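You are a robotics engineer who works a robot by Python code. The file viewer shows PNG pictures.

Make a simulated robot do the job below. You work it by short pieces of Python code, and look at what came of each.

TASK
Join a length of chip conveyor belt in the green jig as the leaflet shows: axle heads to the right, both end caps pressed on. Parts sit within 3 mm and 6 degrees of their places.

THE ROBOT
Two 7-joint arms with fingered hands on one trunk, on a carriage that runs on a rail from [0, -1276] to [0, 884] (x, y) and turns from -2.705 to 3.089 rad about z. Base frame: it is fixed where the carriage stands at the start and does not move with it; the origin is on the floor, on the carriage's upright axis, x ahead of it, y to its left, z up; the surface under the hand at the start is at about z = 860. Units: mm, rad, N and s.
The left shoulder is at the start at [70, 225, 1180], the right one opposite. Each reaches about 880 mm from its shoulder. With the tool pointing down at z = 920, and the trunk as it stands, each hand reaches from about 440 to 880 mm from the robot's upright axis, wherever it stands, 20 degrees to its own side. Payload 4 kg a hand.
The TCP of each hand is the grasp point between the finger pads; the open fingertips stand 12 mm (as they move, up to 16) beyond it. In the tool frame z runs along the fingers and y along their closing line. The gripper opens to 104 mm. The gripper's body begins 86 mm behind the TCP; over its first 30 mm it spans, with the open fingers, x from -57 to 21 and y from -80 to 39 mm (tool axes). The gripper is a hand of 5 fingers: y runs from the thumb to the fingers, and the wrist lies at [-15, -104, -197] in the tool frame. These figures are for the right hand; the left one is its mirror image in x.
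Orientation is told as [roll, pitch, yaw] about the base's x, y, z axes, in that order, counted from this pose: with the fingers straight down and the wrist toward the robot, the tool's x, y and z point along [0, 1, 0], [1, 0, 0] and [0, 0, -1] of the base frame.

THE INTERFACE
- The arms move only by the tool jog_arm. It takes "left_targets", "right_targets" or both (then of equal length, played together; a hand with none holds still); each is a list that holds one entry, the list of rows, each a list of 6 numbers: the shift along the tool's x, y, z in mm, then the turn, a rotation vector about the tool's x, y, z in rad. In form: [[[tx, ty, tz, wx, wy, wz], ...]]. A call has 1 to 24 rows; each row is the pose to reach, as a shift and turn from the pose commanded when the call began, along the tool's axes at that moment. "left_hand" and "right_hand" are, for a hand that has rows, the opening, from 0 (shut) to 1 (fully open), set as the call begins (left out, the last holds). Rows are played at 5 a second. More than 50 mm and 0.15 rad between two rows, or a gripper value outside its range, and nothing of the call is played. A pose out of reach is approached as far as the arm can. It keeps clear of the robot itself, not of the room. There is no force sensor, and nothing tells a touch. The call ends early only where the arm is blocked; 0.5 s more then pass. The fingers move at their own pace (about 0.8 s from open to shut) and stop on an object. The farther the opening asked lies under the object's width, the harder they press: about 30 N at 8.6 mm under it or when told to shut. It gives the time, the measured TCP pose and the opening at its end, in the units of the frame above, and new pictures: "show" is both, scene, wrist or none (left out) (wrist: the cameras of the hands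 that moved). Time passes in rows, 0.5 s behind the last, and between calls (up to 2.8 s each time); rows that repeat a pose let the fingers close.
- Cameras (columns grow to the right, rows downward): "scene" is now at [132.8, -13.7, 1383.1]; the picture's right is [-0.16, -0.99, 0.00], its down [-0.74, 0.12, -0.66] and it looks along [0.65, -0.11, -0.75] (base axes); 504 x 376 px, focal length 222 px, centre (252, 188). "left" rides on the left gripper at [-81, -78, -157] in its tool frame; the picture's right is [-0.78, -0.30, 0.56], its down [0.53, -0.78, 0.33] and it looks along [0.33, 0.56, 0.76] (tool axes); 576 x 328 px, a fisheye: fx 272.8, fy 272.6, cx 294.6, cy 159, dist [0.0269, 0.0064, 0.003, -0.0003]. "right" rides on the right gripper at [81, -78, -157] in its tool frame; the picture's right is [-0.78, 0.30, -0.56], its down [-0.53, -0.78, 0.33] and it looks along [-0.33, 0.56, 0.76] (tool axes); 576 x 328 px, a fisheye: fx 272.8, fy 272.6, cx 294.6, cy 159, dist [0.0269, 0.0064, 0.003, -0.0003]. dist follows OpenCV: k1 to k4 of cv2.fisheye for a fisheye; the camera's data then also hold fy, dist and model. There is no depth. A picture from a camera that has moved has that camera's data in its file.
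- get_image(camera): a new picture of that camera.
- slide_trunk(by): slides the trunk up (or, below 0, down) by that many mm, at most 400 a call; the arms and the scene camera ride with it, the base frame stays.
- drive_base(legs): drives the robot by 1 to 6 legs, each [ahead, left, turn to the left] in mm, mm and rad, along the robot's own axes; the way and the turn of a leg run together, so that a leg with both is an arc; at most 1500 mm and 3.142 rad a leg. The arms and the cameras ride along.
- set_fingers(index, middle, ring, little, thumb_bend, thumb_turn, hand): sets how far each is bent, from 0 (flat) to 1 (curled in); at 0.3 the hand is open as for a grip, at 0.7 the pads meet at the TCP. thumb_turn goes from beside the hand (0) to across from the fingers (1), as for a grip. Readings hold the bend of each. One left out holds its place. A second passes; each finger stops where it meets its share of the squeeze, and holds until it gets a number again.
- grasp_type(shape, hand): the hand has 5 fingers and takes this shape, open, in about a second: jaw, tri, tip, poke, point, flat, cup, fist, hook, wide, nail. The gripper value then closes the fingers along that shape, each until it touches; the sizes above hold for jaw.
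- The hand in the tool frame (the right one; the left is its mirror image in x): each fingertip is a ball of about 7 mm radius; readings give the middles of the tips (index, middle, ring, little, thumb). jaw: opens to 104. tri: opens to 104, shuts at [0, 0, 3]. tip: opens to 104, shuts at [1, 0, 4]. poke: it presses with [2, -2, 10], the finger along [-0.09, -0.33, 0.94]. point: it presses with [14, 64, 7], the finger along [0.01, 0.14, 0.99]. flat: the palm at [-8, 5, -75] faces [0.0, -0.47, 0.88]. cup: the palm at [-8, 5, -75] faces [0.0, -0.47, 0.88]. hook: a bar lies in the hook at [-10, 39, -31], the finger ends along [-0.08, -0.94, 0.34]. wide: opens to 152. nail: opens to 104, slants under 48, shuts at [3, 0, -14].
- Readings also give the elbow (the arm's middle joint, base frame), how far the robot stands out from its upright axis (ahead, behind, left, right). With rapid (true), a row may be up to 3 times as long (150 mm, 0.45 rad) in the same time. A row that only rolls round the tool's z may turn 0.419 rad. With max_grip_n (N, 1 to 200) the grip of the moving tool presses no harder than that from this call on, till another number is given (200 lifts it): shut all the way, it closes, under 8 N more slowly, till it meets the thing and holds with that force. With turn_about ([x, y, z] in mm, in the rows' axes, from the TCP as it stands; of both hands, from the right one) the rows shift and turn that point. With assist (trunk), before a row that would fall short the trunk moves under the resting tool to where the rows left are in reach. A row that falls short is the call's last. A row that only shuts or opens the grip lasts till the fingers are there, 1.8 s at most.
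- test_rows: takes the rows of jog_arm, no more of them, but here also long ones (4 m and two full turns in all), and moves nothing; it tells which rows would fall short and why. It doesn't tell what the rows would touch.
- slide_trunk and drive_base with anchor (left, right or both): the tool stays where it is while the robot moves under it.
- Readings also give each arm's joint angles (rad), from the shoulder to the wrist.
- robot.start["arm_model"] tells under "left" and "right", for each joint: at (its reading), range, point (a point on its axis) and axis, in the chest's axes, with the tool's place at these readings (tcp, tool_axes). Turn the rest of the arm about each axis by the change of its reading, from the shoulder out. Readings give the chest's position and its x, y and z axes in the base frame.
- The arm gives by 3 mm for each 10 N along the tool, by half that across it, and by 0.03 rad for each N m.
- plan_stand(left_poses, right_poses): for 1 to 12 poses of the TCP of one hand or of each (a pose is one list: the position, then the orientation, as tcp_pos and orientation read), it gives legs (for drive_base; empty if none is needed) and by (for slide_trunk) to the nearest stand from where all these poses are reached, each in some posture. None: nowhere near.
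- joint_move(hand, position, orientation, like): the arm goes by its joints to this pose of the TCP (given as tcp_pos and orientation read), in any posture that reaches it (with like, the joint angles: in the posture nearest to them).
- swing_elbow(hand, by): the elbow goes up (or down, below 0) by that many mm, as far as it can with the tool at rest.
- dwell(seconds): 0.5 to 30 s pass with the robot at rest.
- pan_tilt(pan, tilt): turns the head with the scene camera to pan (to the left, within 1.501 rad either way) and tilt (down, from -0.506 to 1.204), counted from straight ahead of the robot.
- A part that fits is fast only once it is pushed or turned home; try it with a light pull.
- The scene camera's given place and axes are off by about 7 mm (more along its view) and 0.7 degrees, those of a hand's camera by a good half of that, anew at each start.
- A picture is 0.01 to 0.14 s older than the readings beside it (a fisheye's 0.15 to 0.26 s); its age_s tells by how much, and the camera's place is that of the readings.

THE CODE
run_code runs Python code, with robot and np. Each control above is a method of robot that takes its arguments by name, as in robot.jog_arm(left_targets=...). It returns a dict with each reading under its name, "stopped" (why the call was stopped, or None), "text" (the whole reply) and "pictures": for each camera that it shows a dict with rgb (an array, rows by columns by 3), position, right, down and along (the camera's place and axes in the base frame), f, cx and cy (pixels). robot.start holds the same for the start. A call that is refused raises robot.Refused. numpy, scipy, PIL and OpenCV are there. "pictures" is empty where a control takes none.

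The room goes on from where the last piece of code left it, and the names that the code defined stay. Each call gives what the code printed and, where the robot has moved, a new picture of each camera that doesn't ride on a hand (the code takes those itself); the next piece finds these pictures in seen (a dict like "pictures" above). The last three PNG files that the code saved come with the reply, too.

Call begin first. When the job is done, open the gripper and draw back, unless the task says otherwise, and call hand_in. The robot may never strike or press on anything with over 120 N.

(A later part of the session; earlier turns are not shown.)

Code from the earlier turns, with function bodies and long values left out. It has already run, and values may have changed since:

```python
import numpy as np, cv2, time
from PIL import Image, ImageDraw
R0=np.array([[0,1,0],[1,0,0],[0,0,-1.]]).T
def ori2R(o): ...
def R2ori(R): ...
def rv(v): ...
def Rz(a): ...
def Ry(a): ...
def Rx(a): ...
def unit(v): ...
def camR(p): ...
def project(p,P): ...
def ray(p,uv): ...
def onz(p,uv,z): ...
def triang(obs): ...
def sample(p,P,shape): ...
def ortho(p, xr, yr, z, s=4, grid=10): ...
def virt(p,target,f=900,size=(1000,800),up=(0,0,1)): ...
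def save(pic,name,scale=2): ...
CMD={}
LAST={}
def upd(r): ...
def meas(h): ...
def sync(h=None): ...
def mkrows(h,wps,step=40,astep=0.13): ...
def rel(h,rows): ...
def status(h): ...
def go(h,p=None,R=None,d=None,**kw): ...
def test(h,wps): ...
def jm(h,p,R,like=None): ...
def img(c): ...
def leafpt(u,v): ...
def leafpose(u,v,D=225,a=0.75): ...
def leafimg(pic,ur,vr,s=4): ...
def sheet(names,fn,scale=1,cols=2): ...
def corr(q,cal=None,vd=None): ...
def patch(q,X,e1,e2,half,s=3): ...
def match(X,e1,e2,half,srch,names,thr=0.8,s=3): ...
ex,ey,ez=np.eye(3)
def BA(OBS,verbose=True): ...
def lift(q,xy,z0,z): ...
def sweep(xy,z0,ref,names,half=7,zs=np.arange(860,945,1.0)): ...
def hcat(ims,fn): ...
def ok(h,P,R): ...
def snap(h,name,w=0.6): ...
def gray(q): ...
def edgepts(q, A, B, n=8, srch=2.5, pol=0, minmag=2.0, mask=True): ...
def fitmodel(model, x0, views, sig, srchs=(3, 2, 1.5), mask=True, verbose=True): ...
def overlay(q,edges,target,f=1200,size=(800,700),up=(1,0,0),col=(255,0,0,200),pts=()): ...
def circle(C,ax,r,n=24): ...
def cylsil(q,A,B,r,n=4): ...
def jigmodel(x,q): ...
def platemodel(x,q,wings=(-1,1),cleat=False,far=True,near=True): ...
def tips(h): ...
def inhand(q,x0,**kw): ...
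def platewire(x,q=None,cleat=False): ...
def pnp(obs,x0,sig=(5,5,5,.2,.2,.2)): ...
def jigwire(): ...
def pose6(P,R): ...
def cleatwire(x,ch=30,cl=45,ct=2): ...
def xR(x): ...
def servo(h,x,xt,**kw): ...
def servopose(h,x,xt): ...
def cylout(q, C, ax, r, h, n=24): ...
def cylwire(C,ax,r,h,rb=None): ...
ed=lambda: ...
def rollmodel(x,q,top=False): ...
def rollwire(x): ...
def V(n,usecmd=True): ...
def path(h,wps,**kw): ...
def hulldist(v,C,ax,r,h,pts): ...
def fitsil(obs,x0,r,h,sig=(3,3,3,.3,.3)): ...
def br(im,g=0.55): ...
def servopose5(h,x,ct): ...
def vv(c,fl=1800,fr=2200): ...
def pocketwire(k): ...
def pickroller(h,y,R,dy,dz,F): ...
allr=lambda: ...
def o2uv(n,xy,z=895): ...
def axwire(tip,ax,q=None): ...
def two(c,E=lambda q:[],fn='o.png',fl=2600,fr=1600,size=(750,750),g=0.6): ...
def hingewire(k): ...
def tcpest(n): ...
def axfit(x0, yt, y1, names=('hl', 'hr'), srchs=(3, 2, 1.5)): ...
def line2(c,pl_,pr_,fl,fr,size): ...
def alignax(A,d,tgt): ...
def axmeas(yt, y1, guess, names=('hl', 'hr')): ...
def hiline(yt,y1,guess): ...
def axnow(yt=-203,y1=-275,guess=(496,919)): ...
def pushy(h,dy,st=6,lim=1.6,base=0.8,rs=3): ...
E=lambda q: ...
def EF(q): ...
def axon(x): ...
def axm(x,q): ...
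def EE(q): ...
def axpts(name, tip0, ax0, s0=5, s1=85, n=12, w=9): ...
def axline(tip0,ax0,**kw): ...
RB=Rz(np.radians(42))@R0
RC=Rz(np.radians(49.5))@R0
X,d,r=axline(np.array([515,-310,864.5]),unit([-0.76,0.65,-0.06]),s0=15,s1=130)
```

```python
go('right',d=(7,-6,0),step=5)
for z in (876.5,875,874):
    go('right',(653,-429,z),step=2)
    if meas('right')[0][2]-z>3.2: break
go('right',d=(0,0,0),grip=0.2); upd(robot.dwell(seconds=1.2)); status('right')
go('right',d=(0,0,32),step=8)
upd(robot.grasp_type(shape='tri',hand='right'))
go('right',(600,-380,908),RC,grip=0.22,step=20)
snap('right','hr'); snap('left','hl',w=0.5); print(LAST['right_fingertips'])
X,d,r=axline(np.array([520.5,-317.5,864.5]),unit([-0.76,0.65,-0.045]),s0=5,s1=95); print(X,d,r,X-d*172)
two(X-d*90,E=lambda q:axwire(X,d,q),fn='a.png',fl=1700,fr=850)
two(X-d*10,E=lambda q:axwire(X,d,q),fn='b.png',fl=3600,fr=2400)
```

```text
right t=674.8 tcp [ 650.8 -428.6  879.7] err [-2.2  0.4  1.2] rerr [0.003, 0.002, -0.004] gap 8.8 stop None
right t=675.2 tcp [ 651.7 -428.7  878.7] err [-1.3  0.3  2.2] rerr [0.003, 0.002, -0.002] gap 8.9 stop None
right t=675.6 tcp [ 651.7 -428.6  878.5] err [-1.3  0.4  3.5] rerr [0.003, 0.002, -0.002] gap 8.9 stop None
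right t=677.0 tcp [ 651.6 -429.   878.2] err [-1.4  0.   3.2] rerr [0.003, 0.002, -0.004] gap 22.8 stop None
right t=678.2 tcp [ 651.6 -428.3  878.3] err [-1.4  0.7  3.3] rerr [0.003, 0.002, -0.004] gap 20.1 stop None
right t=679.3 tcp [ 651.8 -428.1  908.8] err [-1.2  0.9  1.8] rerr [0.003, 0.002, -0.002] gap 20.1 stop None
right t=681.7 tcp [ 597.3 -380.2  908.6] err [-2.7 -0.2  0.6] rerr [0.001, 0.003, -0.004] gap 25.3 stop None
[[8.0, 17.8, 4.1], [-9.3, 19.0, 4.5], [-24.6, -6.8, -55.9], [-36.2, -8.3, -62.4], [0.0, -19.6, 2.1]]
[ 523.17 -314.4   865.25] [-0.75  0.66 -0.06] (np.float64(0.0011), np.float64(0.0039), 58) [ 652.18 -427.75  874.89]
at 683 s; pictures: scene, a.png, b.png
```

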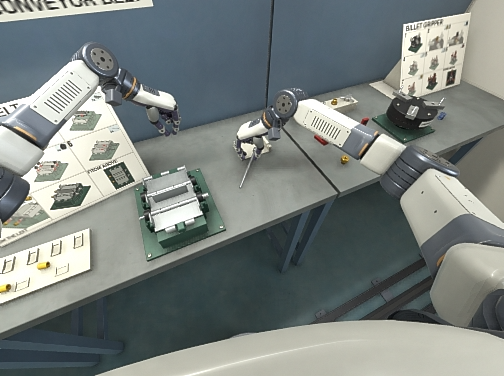

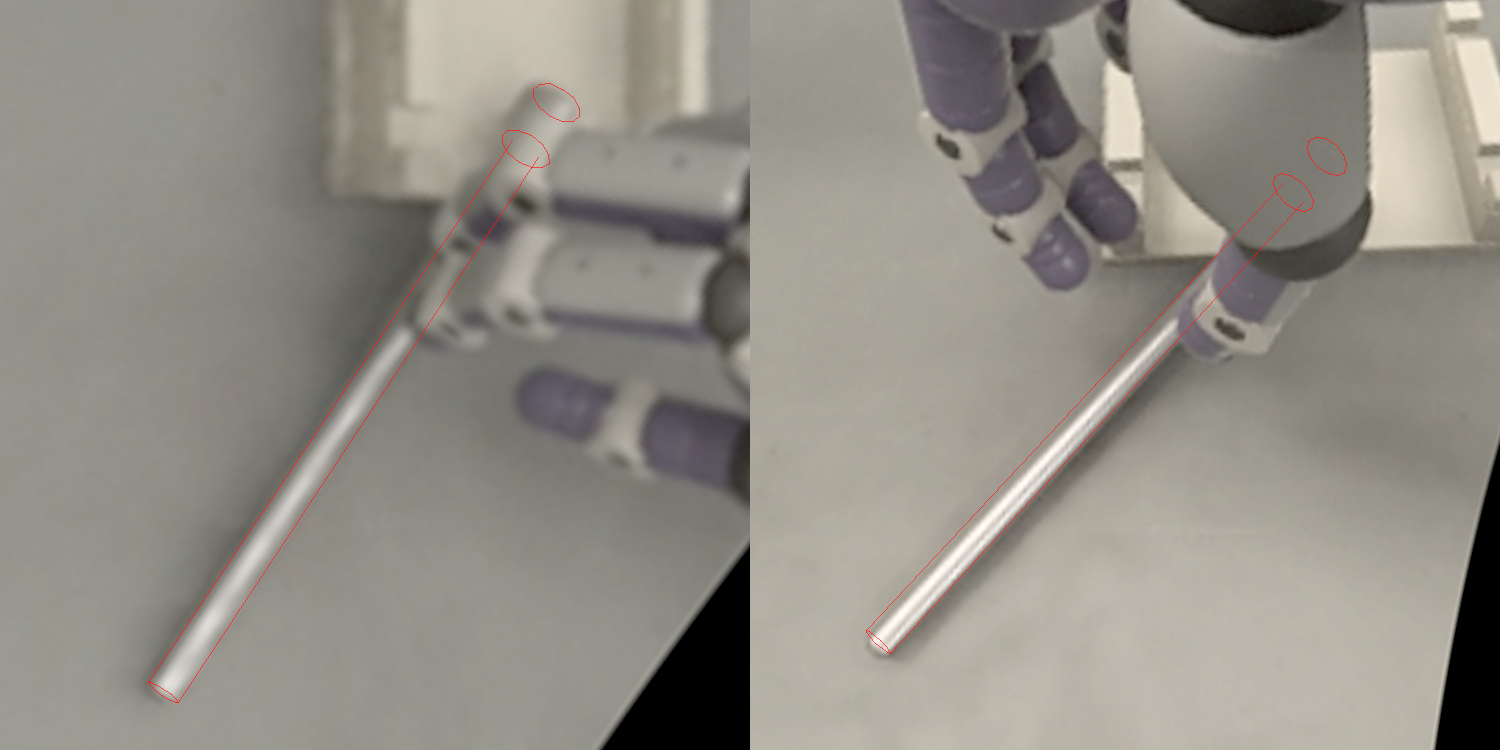

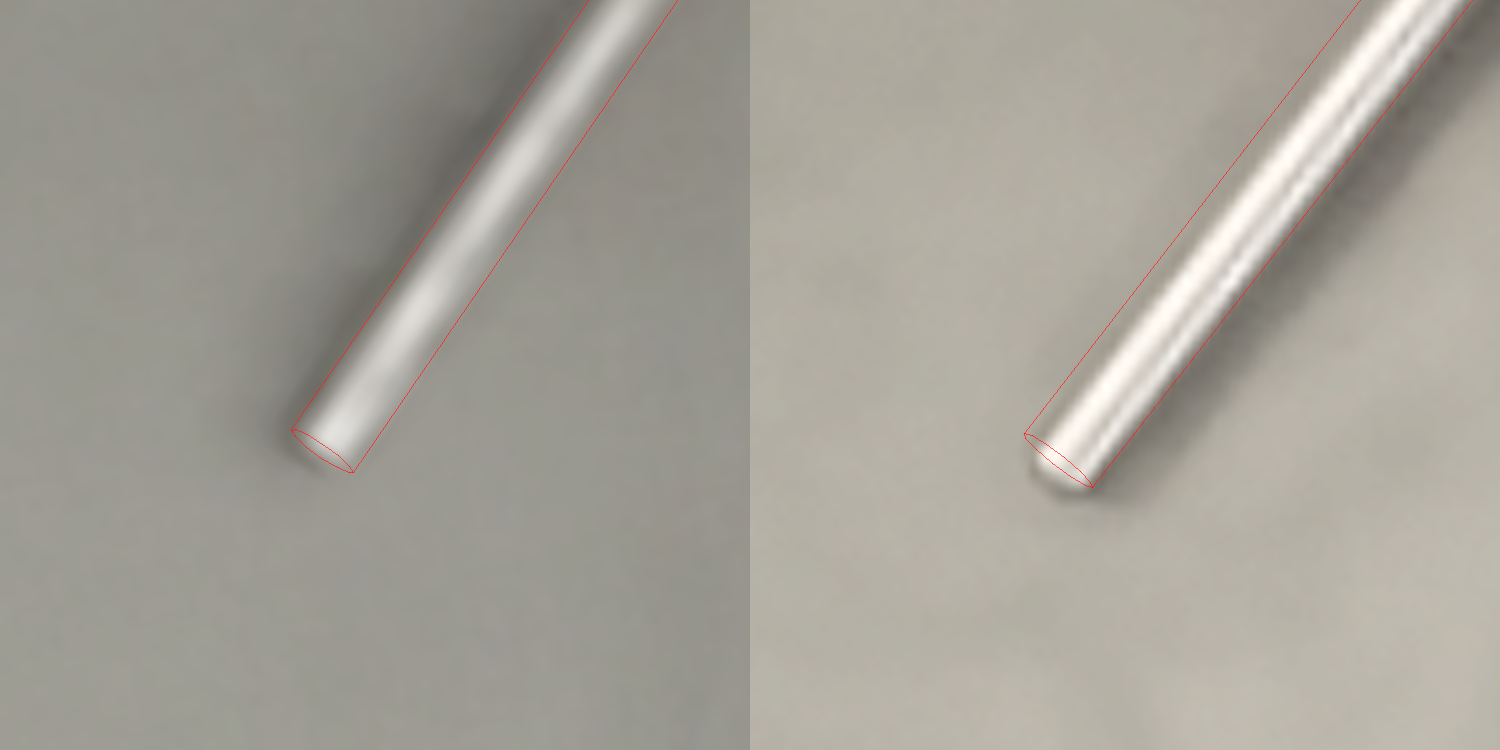

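```python
try:
    c0=LAST['clock']; snap('left','hl',w=0); print('w=0 ok',LAST['clock']-c0)
except Exception as e: print('w=0 fails',e)
dd=unit([-0.750,0.659,-0.056]); yaw=np.arctan2(dd[1],dd[0])-np.pi/2
RAX=Rz(yaw)@Rx(-0.056)      # axle frame: takes +y to the axle's direction
print(RAX@ey, dd)
RG=RAX@Rz(0.055)@R0
PG=np.array([601.7,-382.4,872.1])
go('right',PG+[0,0,12],RG,step=10)
es=[]
for dz in (4,2,1,0):
    go('right',PG+[0,0,dz],RG,step=4); es.append(meas('right')[0]-CMD['right'][0])
print(np.mean(es,0)); print(np.round(tips('right')[[0,1,4]],1))
snap('right','hr'); snap('left','hl',w=0.5)
X,d,r=axline(np.array([523.2,-314.4,865.2]),dd,s0=5,s1=80); print(X,d,r,X-d*103)
T=tips('right')
def EE(q): return axwire(X,d,q)+sum([circle(T[i],q['position']-T[i],7) for i in(0,1,4)],[])
two(X-d*103,E=EE,fn='b.png',fl=2600,fr=1600)
```

```text
w=0 ok 0.0
[-0.75  0.66 -0.06] [-0.75  0.66 -0.06]
right t=683.9 tcp [ 600.  -382.6  886. ] err [-1.7 -0.2  1.9] rerr [0.004, -0.002, -0.002] gap 22.4 stop None
right t=684.7 tcp [ 600.9 -380.5  877. ] err [-0.8  1.9  0.9] rerr [0.004, -0.002, -0.002] gap 22.4 stop None
right t=685.2 tcp [ 601.7 -381.3  875.6] err [0.  1.1 1.5] rerr [0.002, -0.001, -0.005] gap 22.4 stop None
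right t=685.8 tcp [ 600.2 -382.3  876.1] err [-1.5  0.1  3. ] rerr [0.002, -0.002, -0.003] gap 22.4 stop None
right t=686.2 tcp [ 598.9 -381.9  874.3] err [-2.8  0.5  2.2] rerr [0.002, -0.002, -0.003] gap 22.4 stop None
[-1.28  0.9   1.9 ]
[[ 603.9 -363.1  869.8]
 [ 618.2 -372.9  870.3]
 [ 586.8 -397.4  872.2]]
[ 523.16 -314.43  865.27] [-0.75  0.66 -0.06] (np.float64(0.0013), np.float64(0.0021), 64) [ 600.65 -382.02  871.28]
at 687 s; pictures: scene, b.png
```

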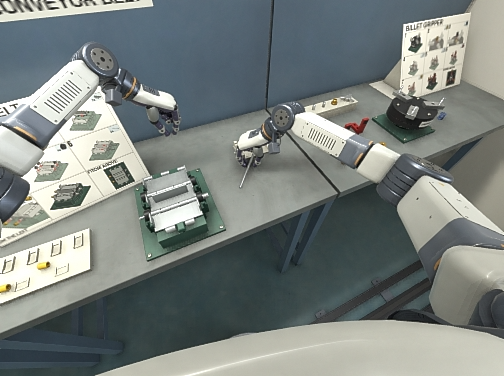

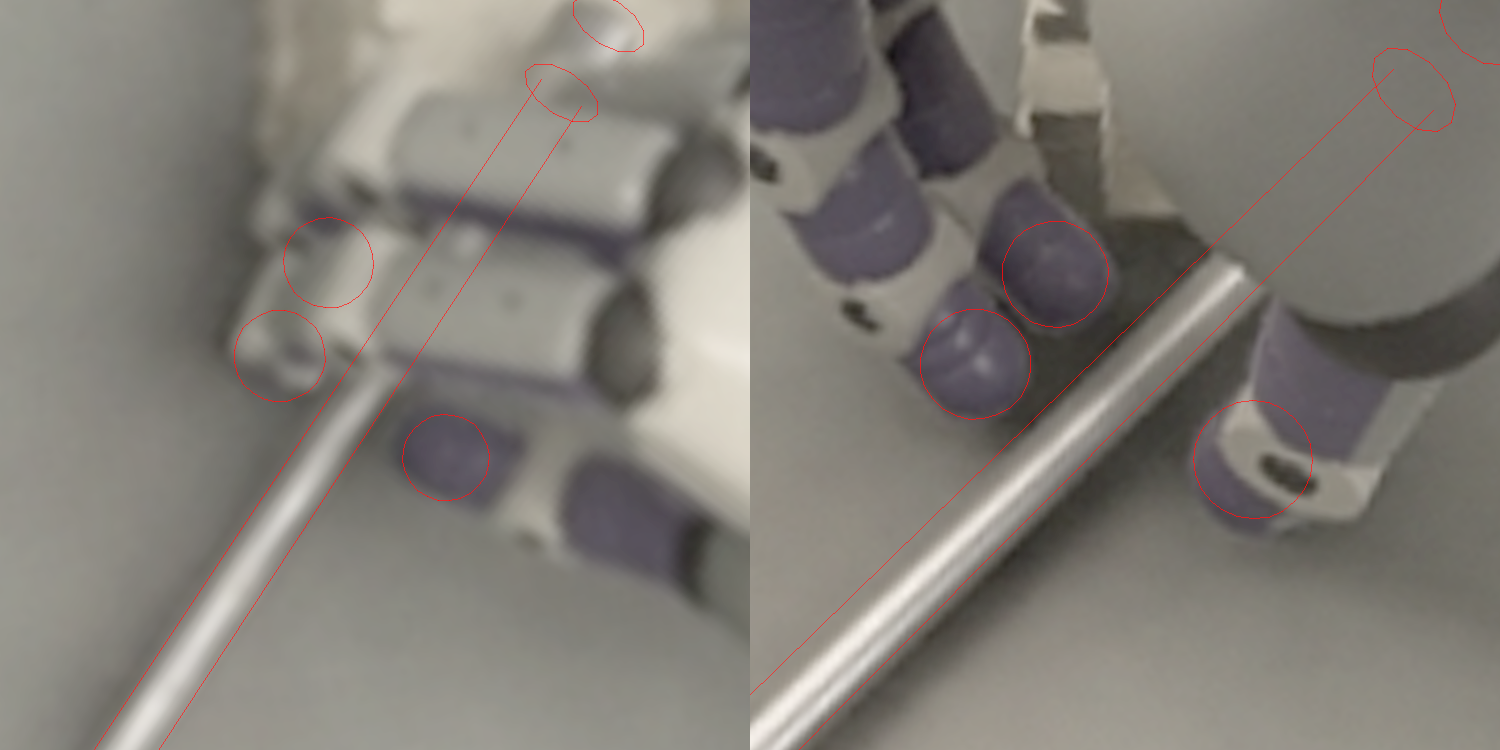

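```python
BF=np.array([559.3,0,919.2])
def both():
    snap('right','hr',w=0.5); snap('left','hl',w=0)
def measure_far():
    both()
    X,d,r=axline(np.array([BF[0],-203,BF[2]]),ey,s0=6,s1=70,w=12)
    Xm=X+d*((-244-X[1])/d[1])
    A,d2=axnow(yt=-208,y1=-278,guess=(Xm[0],Xm[2]))
    good=abs(d2[0])<0.1 and abs(d2[2])<0.12 and np.hypot(A[0]-BF[0],A[2]-BF[2])<10 and np.linalg.norm(d-d2)<0.04
    print('t=%.1f'%LAST['clock'],'axline',np.round(X,1),np.round(d*1000),'axnow',np.round(A,1),np.round(d2*1000),'good',good,LAST['right_finger_gap'])
    return A,d2,good
go('right',PG+[0,0,-1.0],RG,step=4)
go('right',d=(0,0,0),grip=0.0,max_grip_n=3.5); upd(robot.dwell(seconds=0.5)); print(LAST['right_fingertips'])
go('right',d=(0,0,14),step=7)
both()
X,d,r=axline(np.array([523.2,-314.4,879.2]),dd,s0=5,s1=80,w=12); print('lifted',X,d,r,X-d*103)
state='lifted'
if abs(X[2]-879.2)<6:
    RA=Rz(0.055)@R0
    p=CMD['right'][0]
    path('right',[(np.array([p[0],p[1],921]),RG),(np.array([560.3,-308,919.3]),RA)],step=25,astep=0.14)
    state='at hinge'
    for it in range(4):
        A,d,good=measure_far()
        if not good:
            state='bad'; break
        tp=A+d*(18/d[1]); e=np.array([tp[0]-BF[0],tp[2]-BF[2]])
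        if np.linalg.norm(e)<1.0 and abs(d[0])<0.025 and abs(d[2])<0.025:
            go('right',d=(-e[0],8,-e[1]),step=8,quiet=True); go('right',d=(0,12,0),step=4); state='pushed'; break
        P,R=alignax(A,d,(BF[0],-208,BF[2]))
        go('right',P,R,step=6,astep=0.05)
    if state=='bad':
        path('right',[(CMD['right'][0]+[0,-35,0],CMD['right'][1]),(np.array([560,-345,880]),CMD['right'][1])],step=20)
else:
    go('right',d=(0,0,-13),step=7); state='lowered'
print(state)
both()
two((559.5,-200,919.5),E=lambda q:[],fn='a.png')
save(V('hr'),'b.png',2)
```

```text
right t=687.8 tcp [ 600.4 -381.   871.9] err [-1.3  1.4  0.8] rerr [0.002, -0.002, -0.003] gap 22.4 stop None
right t=689.0 tcp [ 600.4 -380.9  872.1] err [-1.3  1.5  1. ] rerr [0.001, -0.001, -0.003] gap 1.8 stop None
[[9.2, 9.3, 3.8], [-8.5, 8.1, 5.2], [-24.8, -5.5, -59.6], [-35.5, -6.3, -66.4], [0.0, -11.7, 4.3]]
right t=690.3 tcp [ 599.5 -382.6  886.6] err [-2.2 -0.2  1.5] rerr [0.001, -0.001, -0.003] gap 1.3 stop None
lifted [ 523.12 -314.35  882.11] [-0.74  0.67 -0.03] (np.float64(0.0007), np.float64(0.0037), 66) [ 599.46 -383.42  885.38]
right t=693.1 tcp [ 560.  -308.7  921.1] err [-0.3 -0.7  1.8] rerr [-0.001, -0.0, -0.001] gap 1.3 stop None
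t=693.6 axline [ 559.7 -203.   922.4] [  18. 1000.    9.] axnow [ 559.9 -208.   918.7] [  20. 1000.   -1.] good True 1.3
right t=694.3 tcp [ 560.9 -307.9  923. ] err [-0.75  0.07  3.26] rerr [-0.004, 0.001, -0.006] gap 1.3 stop None
t=694.8 axline [ 559.7 -203.1  924.7] [  -1. 1000.   10.] axnow [ 560.  -208.   921.2] [  -0. 1000.    7.] good True 1.3
right t=695.3 tcp [ 560.6 -307.8  919.7] err [-0.31  0.18  1.31] rerr [0.001, 0.001, -0.006] gap 1.3 stop None
t=695.8 axline [ 558.3 -203.   920.3] [  -0. 1000.    7.] axnow [ 558.7 -208.   916.7] [   1. 1000.   -3.] good True 1.3
right t=696.2 tcp [ 561.1 -308.5  921.9] err [-0.5  -0.52  1.32] rerr [-0.001, 0.001, -0.007] gap 1.3 stop None
t=696.7 axline [ 559.3 -203.   922.6] [   0. 1000.    7.] axnow [ 559.7 -208.   918.9] [   1. 1000.   -3.] good True 1.3
right t=698.3 tcp [ 560.5 -286.5  922.3] err [-0.64  1.48  1.34] rerr [-0.001, 0.001, -0.007] gap 1.3 stop None
pushed
at 699 s; pictures: scene, a.png, b.png
```

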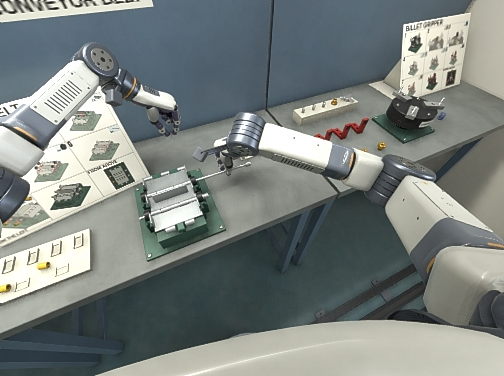

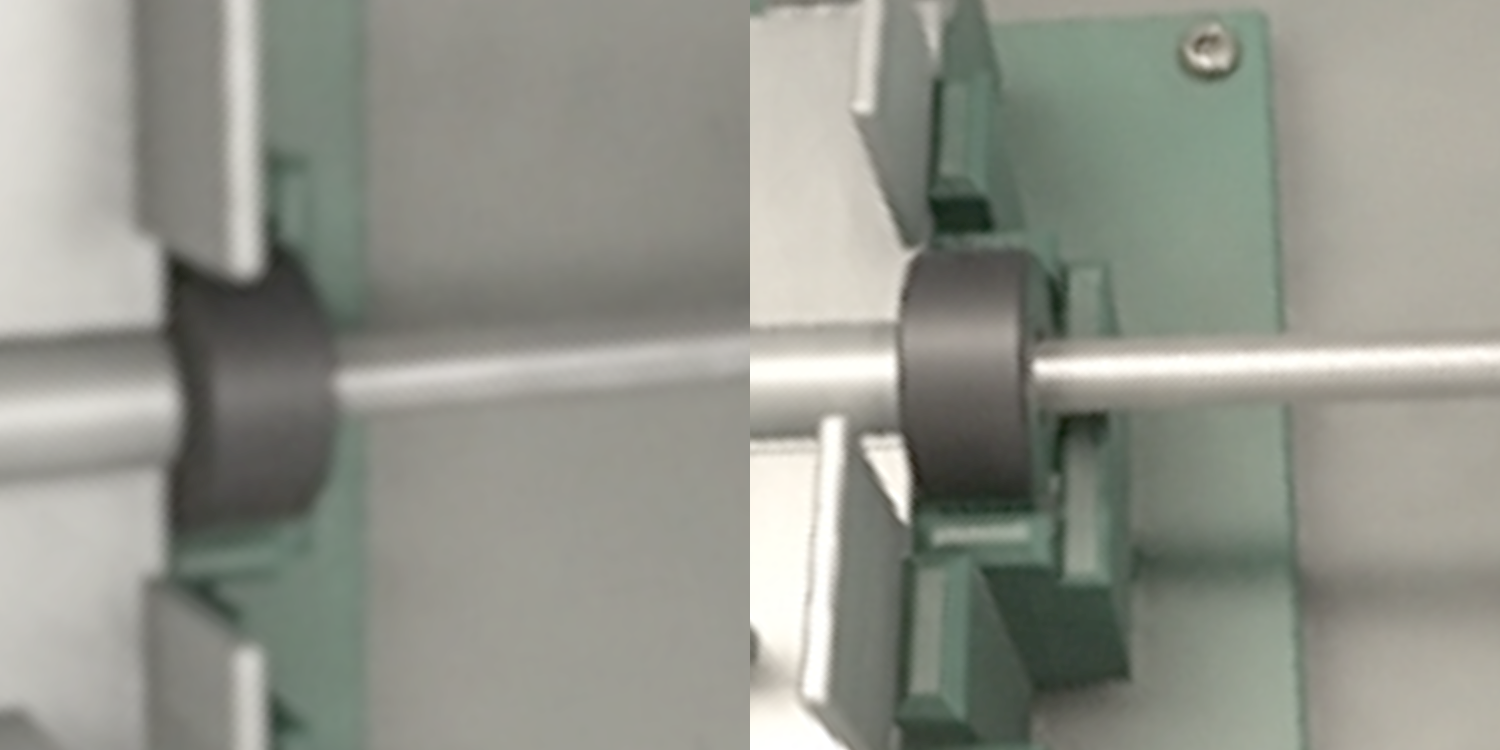

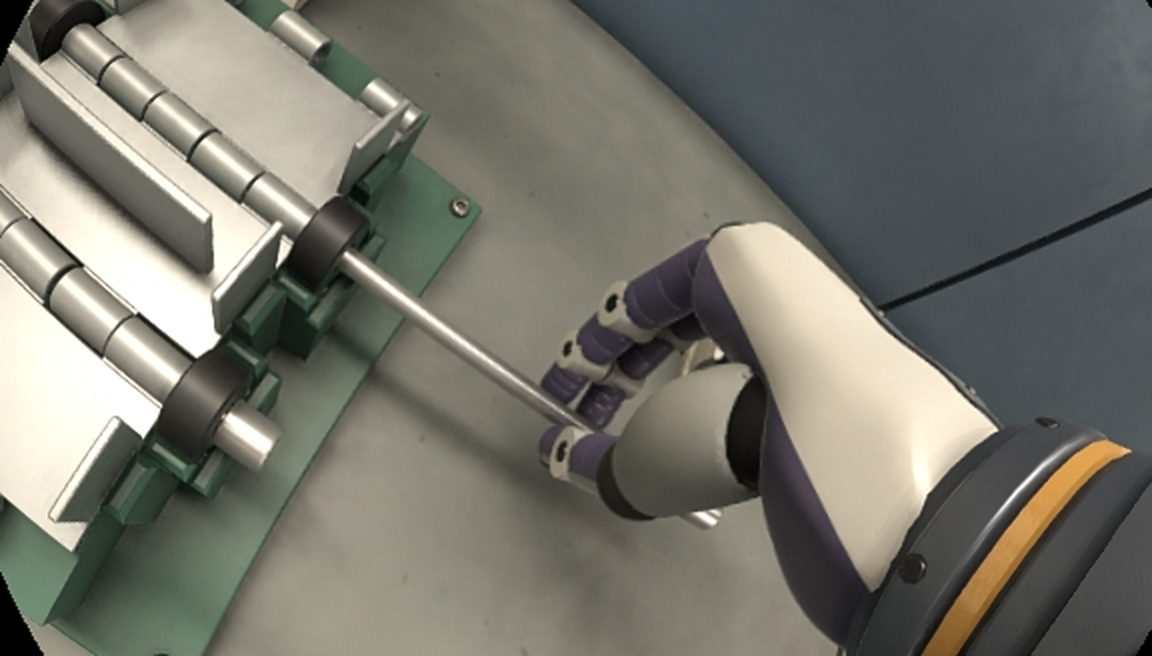

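```python
pushy('right',66,st=8.3,rs=4.2,lim=2.0)
both()
two((559.5,-200,919.5),E=lambda q:[],fn='a.png')
save(V('hr'),'b.png',2)
```

```text
right t=699.7 tcp [ 560.4 -279.2  923.2] err [-0.74  0.53  2.24] rerr [-0.0, -0.001, -0.007] gap 1.3 stop None
right t=700.5 tcp [ 560.6 -270.6  923.1] err [-0.54  0.88  2.14] rerr [-0.001, 0.001, -0.007] gap 1.3 stop None
right t=701.2 tcp [ 559.6 -262.5  922.6] err [-1.54  0.73  1.64] rerr [-0.001, 0.001, -0.007] gap 1.3 stop None
right t=702.0 tcp [ 560.9 -255.1  922.6] err [-0.24 -0.12  1.64] rerr [-0.001, 0.001, -0.007] gap 1.3 stop None
right t=702.6 tcp [ 560.  -246.5  922.2] err [-1.14  0.23  1.24] rerr [-0.001, 0.001, -0.007] gap 1.3 stop None
right t=703.3 tcp [ 561.6 -238.1  923.5] err [0.46 0.38 2.54] rerr [-0.001, 0.001, -0.007] gap 1.3 stop None
right t=704.0 tcp [ 560.9 -230.2  921.8] err [-0.24  0.03  0.84] rerr [-0.001, 0.001, -0.007] gap 1.3 stop None
right t=704.8 tcp [ 559.8 -222.3  922.8] err [-1.34 -0.32  1.84] rerr [-0.001, 0.001, -0.007] gap 1.3 stop None
at 705 s; pictures: scene, a.png, b.png
```

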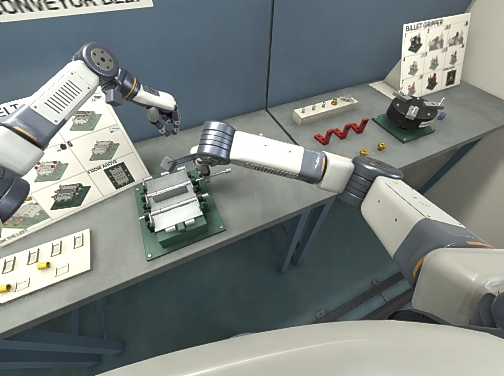

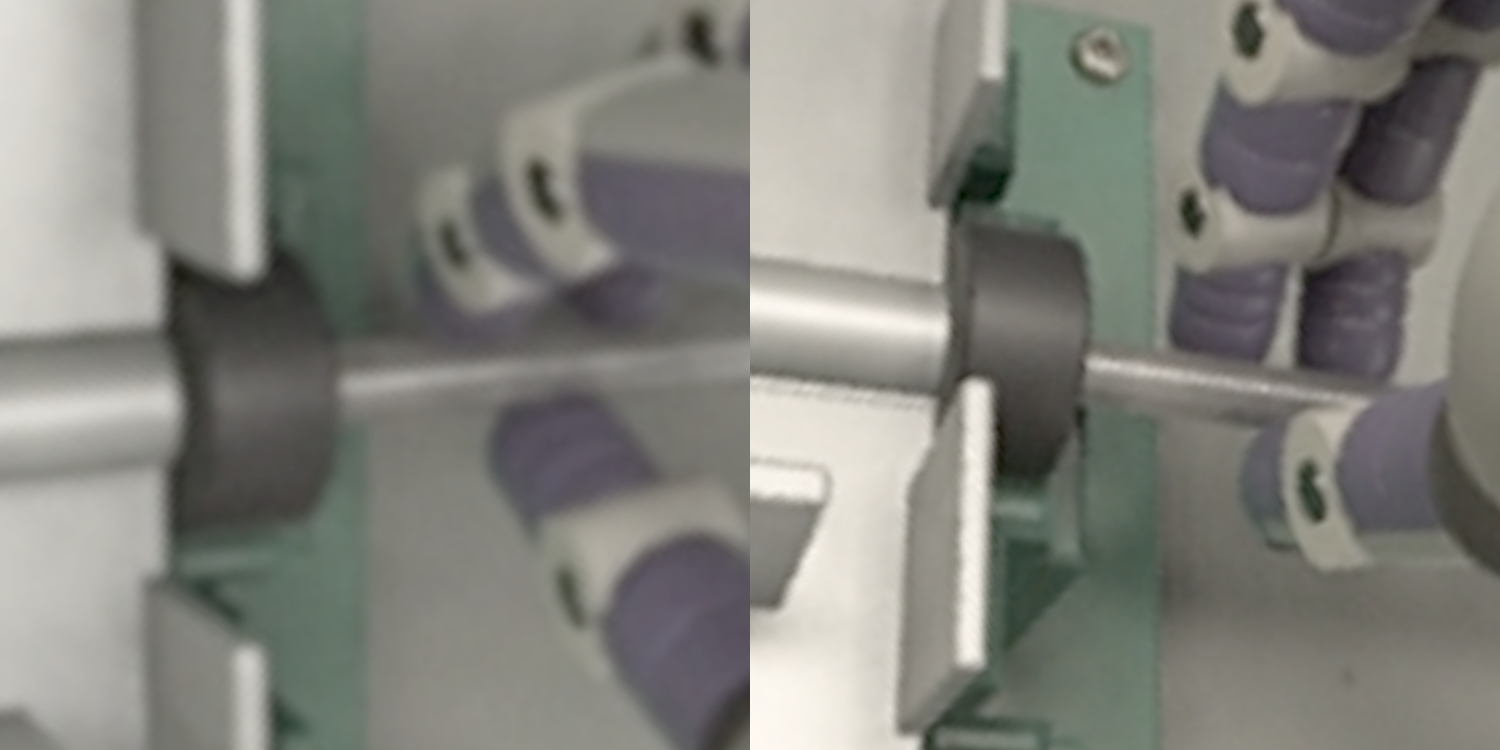

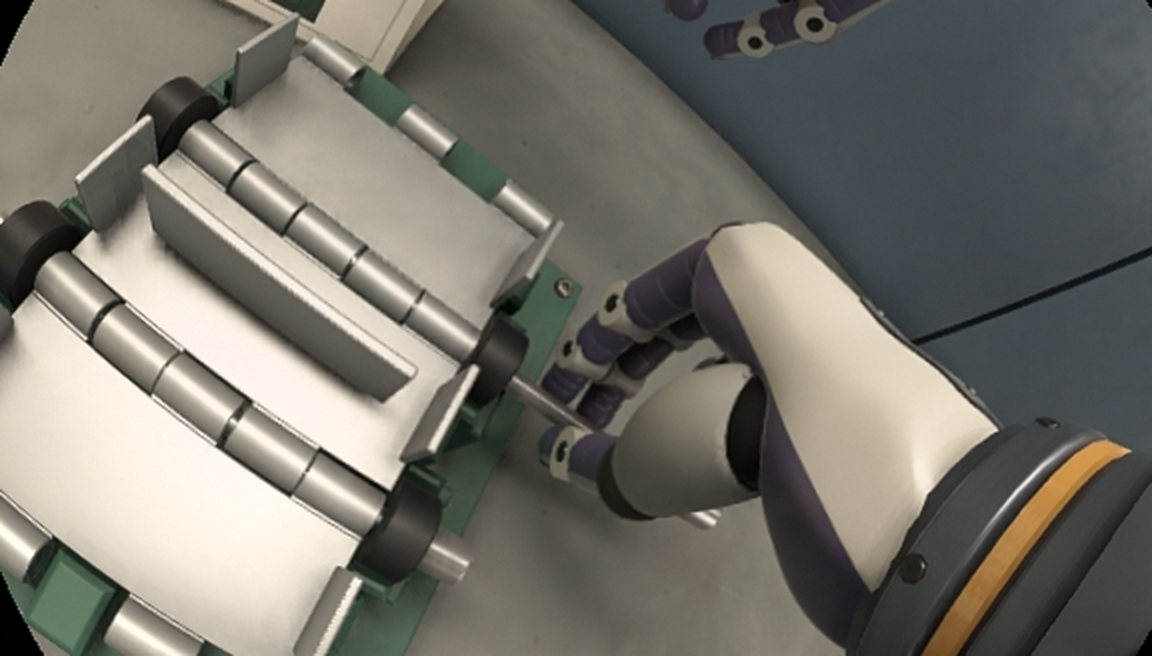

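```python
go('right',d=(0,0,0),grip=0.3); upd(robot.dwell(seconds=0.5))
go('right',(561,-330,920.6),RA,step=20)
go('right',d=(0,0,0),grip=0.0,max_grip_n=6); upd(robot.dwell(seconds=0.5))
both()
A,d=axnow(yt=-203,y1=-270,guess=(559.5,918)); print(A,np.round(d*1000,1), A+d*(-296+203))
print(np.round(tips('right')[[0,1,4]],1))
br(ortho(V('hl'),(520,600),(-340,-160),918,s=5,grid=10)).save('c.png')
```

```text
right t=706.9 tcp [ 559.5 -222.2  923.1] err [-1.64 -0.22  2.14] rerr [-0.001, 0.001, -0.007] gap 30.7 stop None
right t=709.1 tcp [ 560.2 -330.2  921.4] err [-0.8 -0.2  0.8] rerr [0.0, -0.003, -0.001] gap 30.7 stop None
right t=710.6 tcp [ 560.2 -329.9  921.4] err [-0.8  0.1  0.8] rerr [-0.002, -0.003, -0.001] gap 0.0 stop None
[ 560.24 -203.    916.57] [-14.7 999.8  11.2] [ 561.61 -295.98  915.53]
[[ 562.7 -321.   916.9]
 [ 564.  -337.5  917.1]
 [ 555.2 -330.5  918.3]]
at 712 s; pictures: scene, c.png
```

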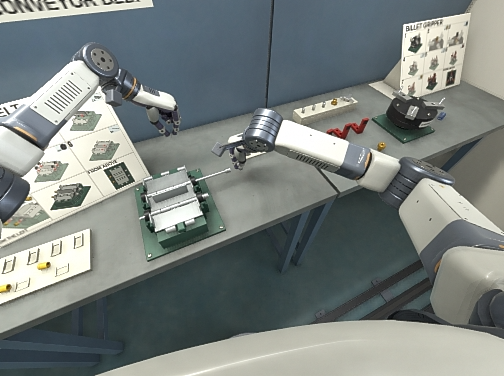

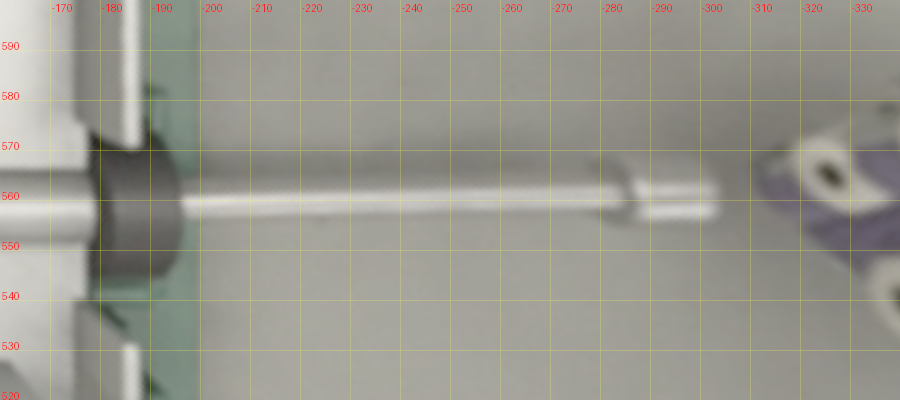

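```python
go('right',(558.8,-320,920.6),step=10)
ok1=pushy('right',48,st=6,rs=3,lim=2.0)
both()
save(V('hr'),'b.png',2)
br(ortho(V('hl'),(520,600),(-300,-120),918,s=5,grid=10)).save('c.png')
```

```text
right t=712.6 tcp [ 557.5 -319.6  922.2] err [-1.3  0.4  1.6] rerr [-0.002, -0.002, -0.0] gap 0.0 stop None
right t=713.3 tcp [ 558.5 -314.5  922.7] err [-0.3 -0.5  2.1] rerr [-0.002, -0.001, -0.002] gap 0.0 stop None
right t=713.9 tcp [ 556.7 -307.5  923. ] err [-2.1  0.5  2.4] rerr [0.0, -0.001, -0.001] gap 0.0 stop None
right t=714.6 tcp [ 557.9 -302.2  921.3] err [-0.9 -0.2  0.7] rerr [-0.002, -0.002, -0.002] gap 0.0 stop None
right t=715.4 tcp [ 556.6 -295.7  921.5] err [-2.2  0.3  0.9] rerr [-0.002, -0.002, -0.002] gap 0.0 stop None
right t=716.3 tcp [ 558.6 -290.7  922.6] err [-0.2 -0.7  2. ] rerr [0.0, -0.002, -0.002] gap 0.0 stop None
right t=717.0 tcp [ 557.7 -283.3  922.2] err [-1.1  0.7  1.6] rerr [-0.001, -0.001, -0.002] gap 0.0 stop None
right t=717.8 tcp [ 557.3 -277.9  922.7] err [-1.5  0.1  2.1] rerr [-0.001, -0.001, -0.002] gap 0.0 stop None
right t=718.5 tcp [ 557.3 -273.3  922.5] err [-1.5 -1.3  1.9] rerr [-0.002, -0.002, -0.002] gap 0.0 stop None
resistance [-1.5 -1.3  1.9]
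at 719 s; pictures: scene, b.png, c.png
```

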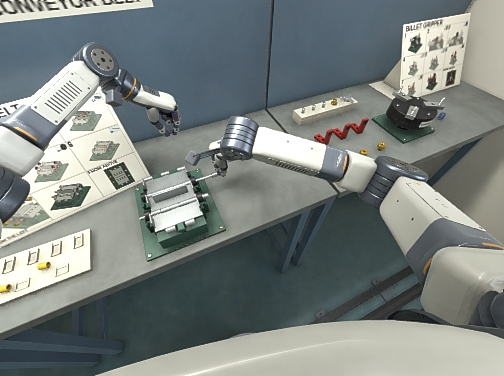

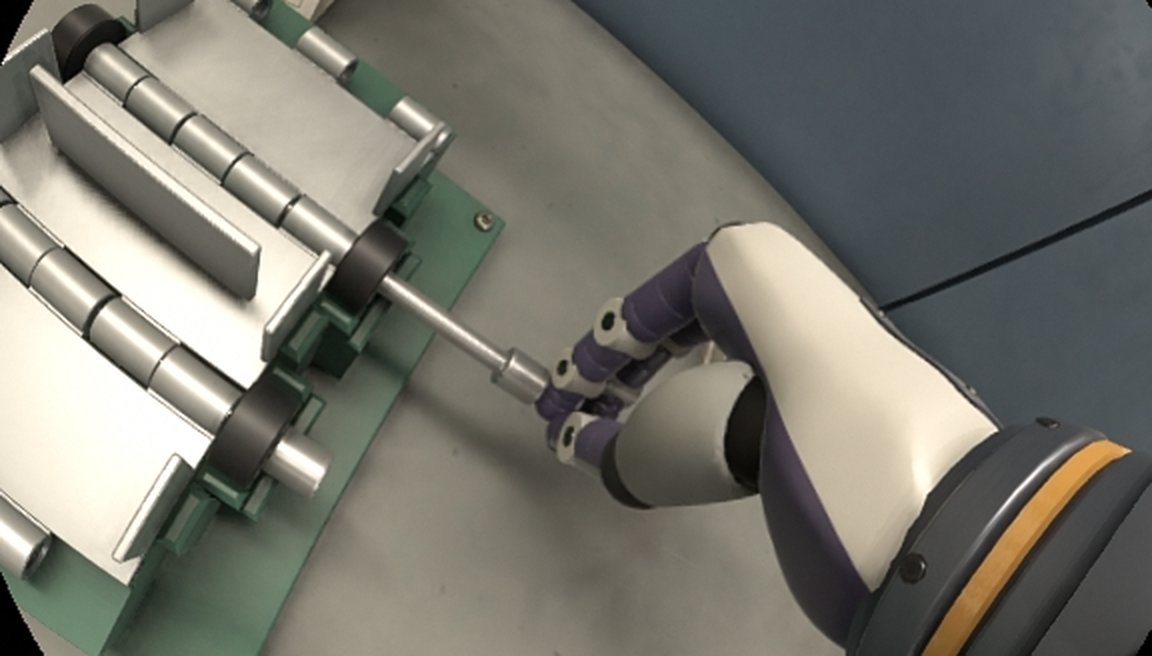

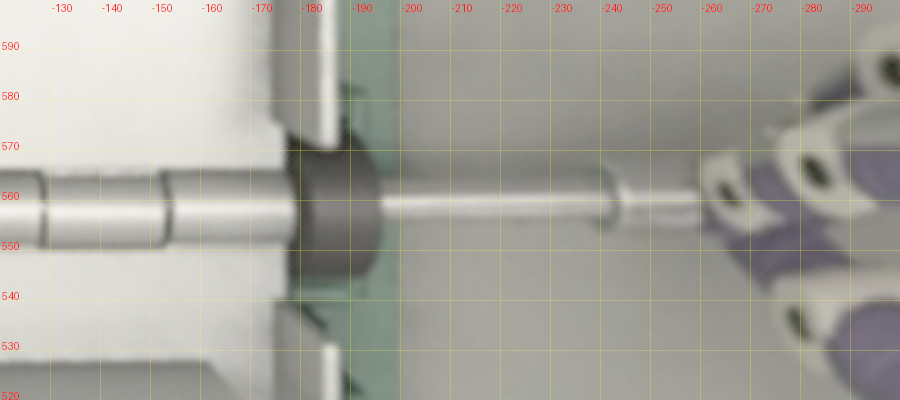

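```python
go('right',d=(-0.5,0,0),quiet=True)
ok1=pushy('right',30,st=4,rs=2,lim=2.2,base=0.0)
if ok1: ok1=pushy('right',18.5,st=3.1,rs=1.6,lim=2.2,base=0.0)
both()
save(V('hr'),'b.png',2)
two((559.5,-197,919.5),E=lambda q:[],fn='a.png')
```

```text
right t=720.0 tcp [ 556.1 -268.2  922.9] err [-2.2   0.05  2.3 ] rerr [0.0, -0.002, -0.002] gap 0.0 stop None
right t=720.7 tcp [ 557.2 -264.6  922.6] err [-1.1 -0.1  2. ] rerr [-0.001, -0.0, -0.001] gap 0.0 stop None
right t=721.4 tcp [ 557.6 -260.5  922.6] err [-0.7   0.25  2.  ] rerr [-0.003, -0.0, -0.001] gap 0.0 stop None
right t=722.2 tcp [ 555.9 -258.2  920.1] err [-2.4 -1.2 -0.5] rerr [-0.002, -0.003, -0.001] gap 0.0 stop None
right t=722.8 tcp [ 557.6 -253.7  922.5] err [-0.7  -0.45  1.9 ] rerr [-0.002, -0.002, -0.0] gap 0.0 stop None
right t=723.4 tcp [ 556.5 -250.1  922. ] err [-1.8 -0.6  1.4] rerr [-0.002, -0.002, -0.003] gap 0.0 stop None
right t=724.1 tcp [ 557.3 -247.7  921.2] err [-1.   -1.95  0.6 ] rerr [-0.002, -0.002, -0.003] gap 0.0 stop None
right t=724.9 tcp [ 558.2 -241.9  922.3] err [-0.1  0.1  1.7] rerr [-0.002, -0.002, -0.003] gap 0.0 stop None
right t=725.6 tcp [ 556.7 -238.5  922.2] err [-1.6   0.42  1.6 ] rerr [-0.002, -0.002, -0.003] gap 0.0 stop None
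right t=726.3 tcp [ 556.7 -236.6  922.5] err [-1.6  -0.77  1.9 ] rerr [-0.002, -0.002, -0.003] gap 0.0 stop None
right t=727.0 tcp [ 556.7 -233.1  922.1] err [-1.6  -0.35  1.5 ] rerr [-0.002, -0.002, -0.003] gap 0.0 stop None
right t=727.7 tcp [ 557.5 -229.2  923. ] err [-0.8   0.47  2.4 ] rerr [-0.003, -0.002, -0.001] gap 0.0 stop None
right t=728.3 tcp [ 557.5 -226.7  922.2] err [-0.8  -0.12  1.6 ] rerr [-0.003, -0.002, -0.001] gap 0.0 stop None
right t=729.0 tcp [ 559.6 -223.2  922.2] err [1.3 0.3 1.6] rerr [-0.001, -0.002, -0.003] gap 0.0 stop None
at 730 s; pictures: scene, b.png, a.png
```

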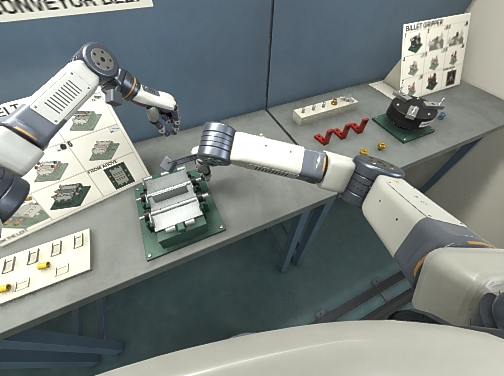

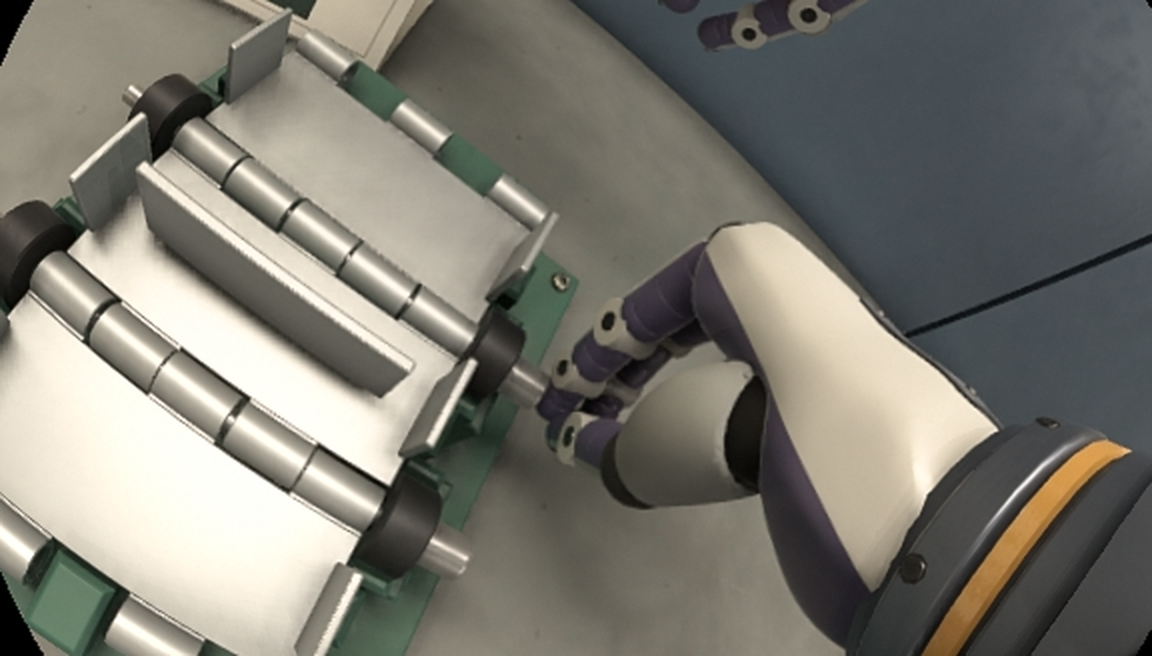

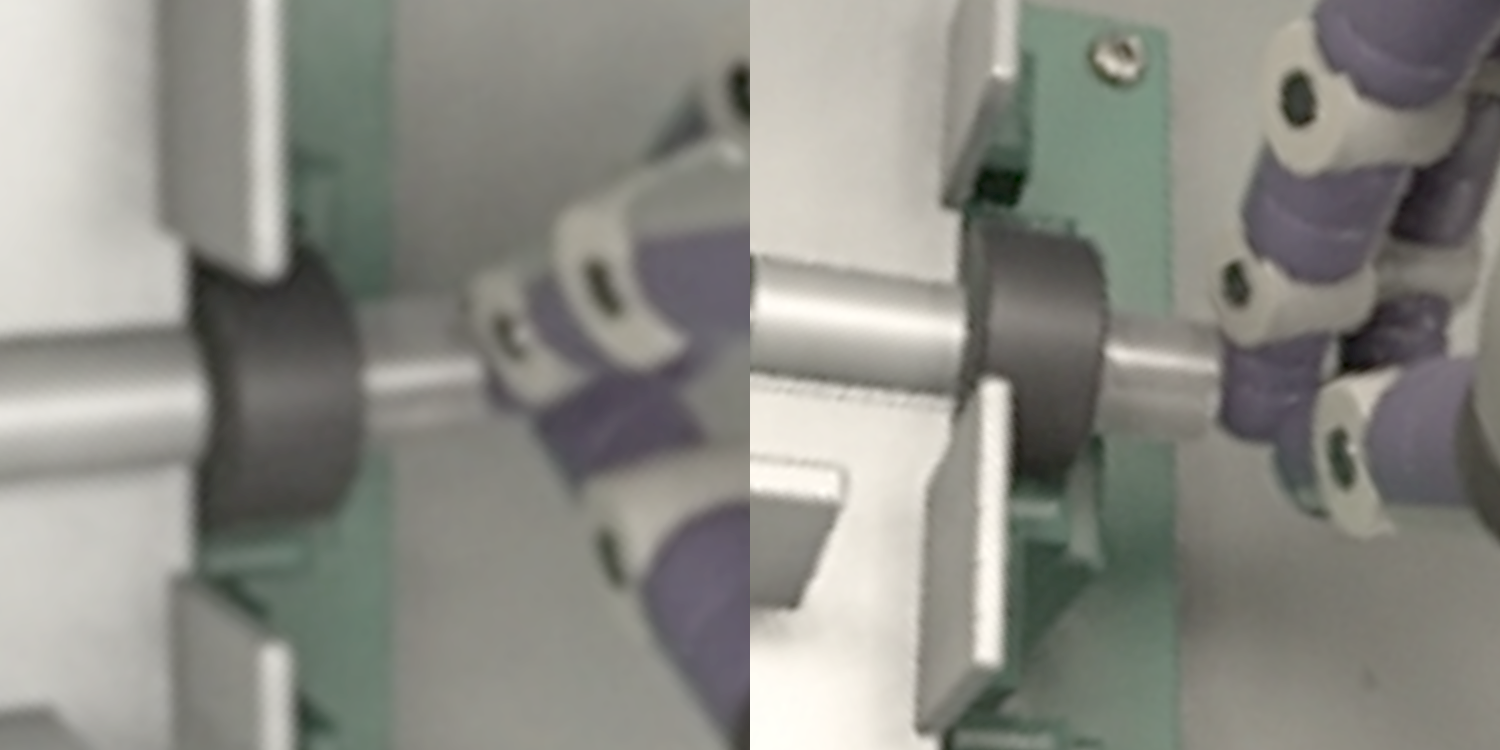

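```python
go('right',d=(0,-25,0),step=12)
path('right',[((550,-300,960),RA),((520,-390,990),R0)],step=30)
test('left',[((600,-100,1020),Rz(-0.9)@R0),((520,70,1000),R0),((500,260,960),R0),((486,212,880),R0),((465,289,880),R0)])
path('left',[((600,-100,1020),Rz(-0.9)@R0),((530,70,990),R0)],step=30)
snap('left','l1'); save(V('l1'),'a.png',2)
br(ortho(V('l1'),(470,590),(-80,10),919,s=8,grid=10)).save('b.png')
```

```text
right t=730.5 tcp [ 558.  -248.1  922.5] err [-0.3  0.4  1.9] rerr [0.0, 0.0, 0.0] gap 0.0 stop None
right t=732.4 tcp [ 519.1 -389.1  991.9] err [-0.9  0.9  1.9] rerr [0.003, -0.005, 0.002] gap 0.0 stop None
every row is in reach
left fingertips at the last pose, as now bent (base frame): [[474.0, 288.0, 877.0], [460.0, 297.0, 928.0], [457.0, 314.0, 936.0], [456.0, 325.0, 943.0], [453.0, 289.0, 878.0]]
left t=736.1 tcp [529.6  70.1 989.9] err [-0.4  0.1 -0.1] rerr [-0.001, 0.0, -0.003] gap 5.3 stop None
at 737 s; pictures: scene, a.png, b.png
```

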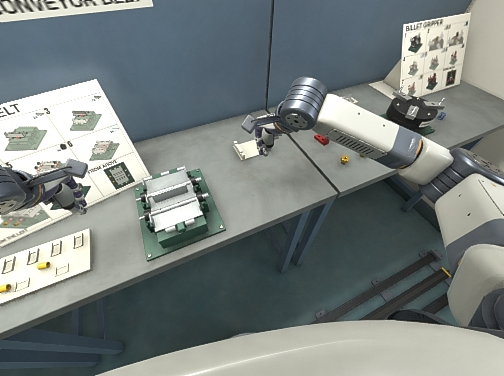

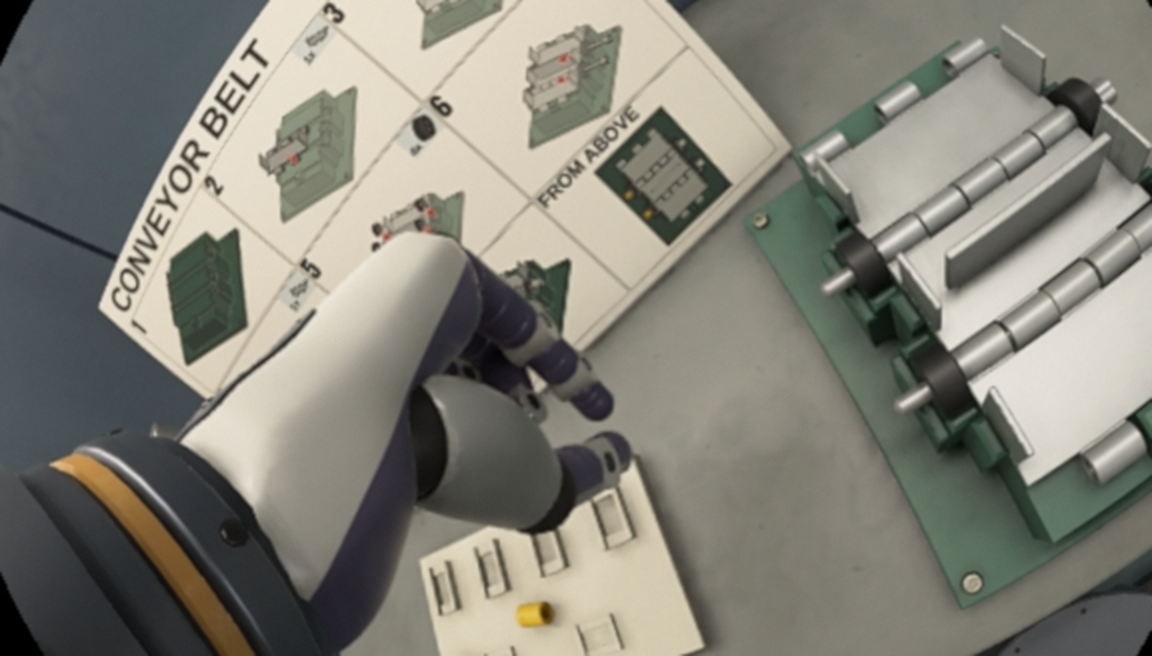

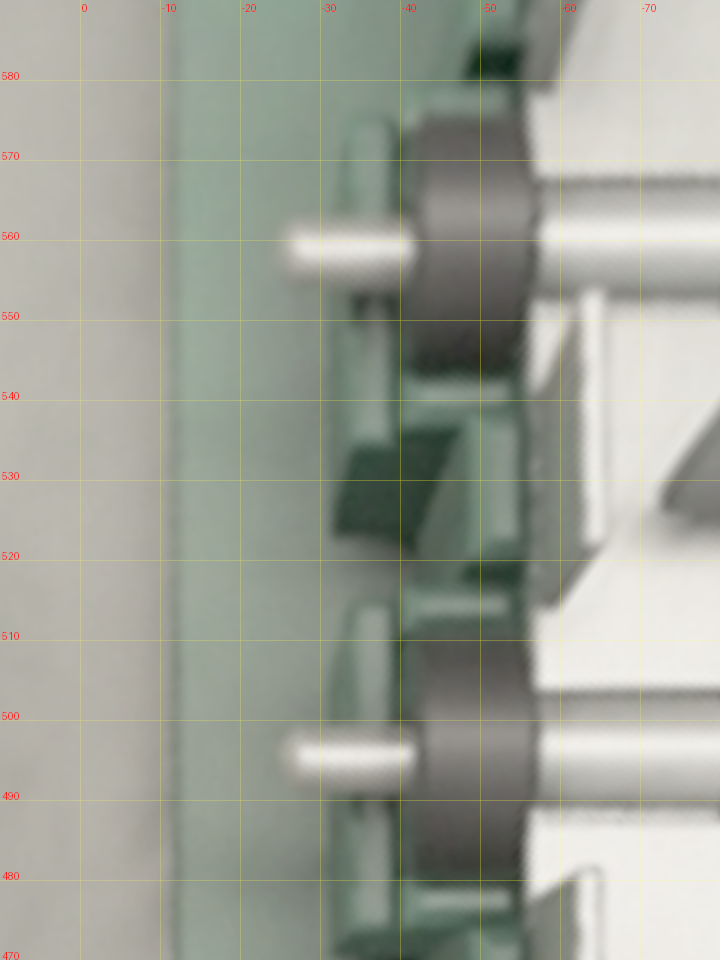

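```python
go('left',(490,170,950),R0); snap('left','c1')
go('left',(490,262,935),R0); snap('left','c2')
go('left',(480,345,935),R0); snap('left','c3')
go('left',(520,310,935),Rz(0.6)@R0); snap('left','c4')
W=Image.new('RGB',(1600,800))
for i,n in enumerate(['c1','c2','c3','c4']):
    for j,c in enumerate([(486,212,875),(465,289,875)]):
        W.paste(Image.fromarray(virt(V(n),c,f=1800,size=(400,400),up=(1,0,0))['rgb']),(400*i,400*j))
W.save('a.png'); save(V('c2'),'b.png',2)
```

```text
left t=737.9 tcp [489.2 170.8 952.3] err [-0.8  0.8  2.3] rerr [-0.001, 0.0, -0.005] gap 5.3 stop None
left t=739.6 tcp [490.  263.2 936.8] err [0.  1.2 1.8] rerr [-0.001, -0.002, -0.003] gap 5.3 stop None
left t=741.4 tcp [480.7 345.1 935. ] err [0.7 0.1 0. ] rerr [-0.001, -0.002, -0.003] gap 5.3 stop None
left t=743.4 tcp [518.5 311.4 936.7] err [-1.5  1.4  1.7] rerr [-0.0, -0.006, 0.005] gap 5.3 stop None
at 744 s; pictures: scene, a.png, b.png
```

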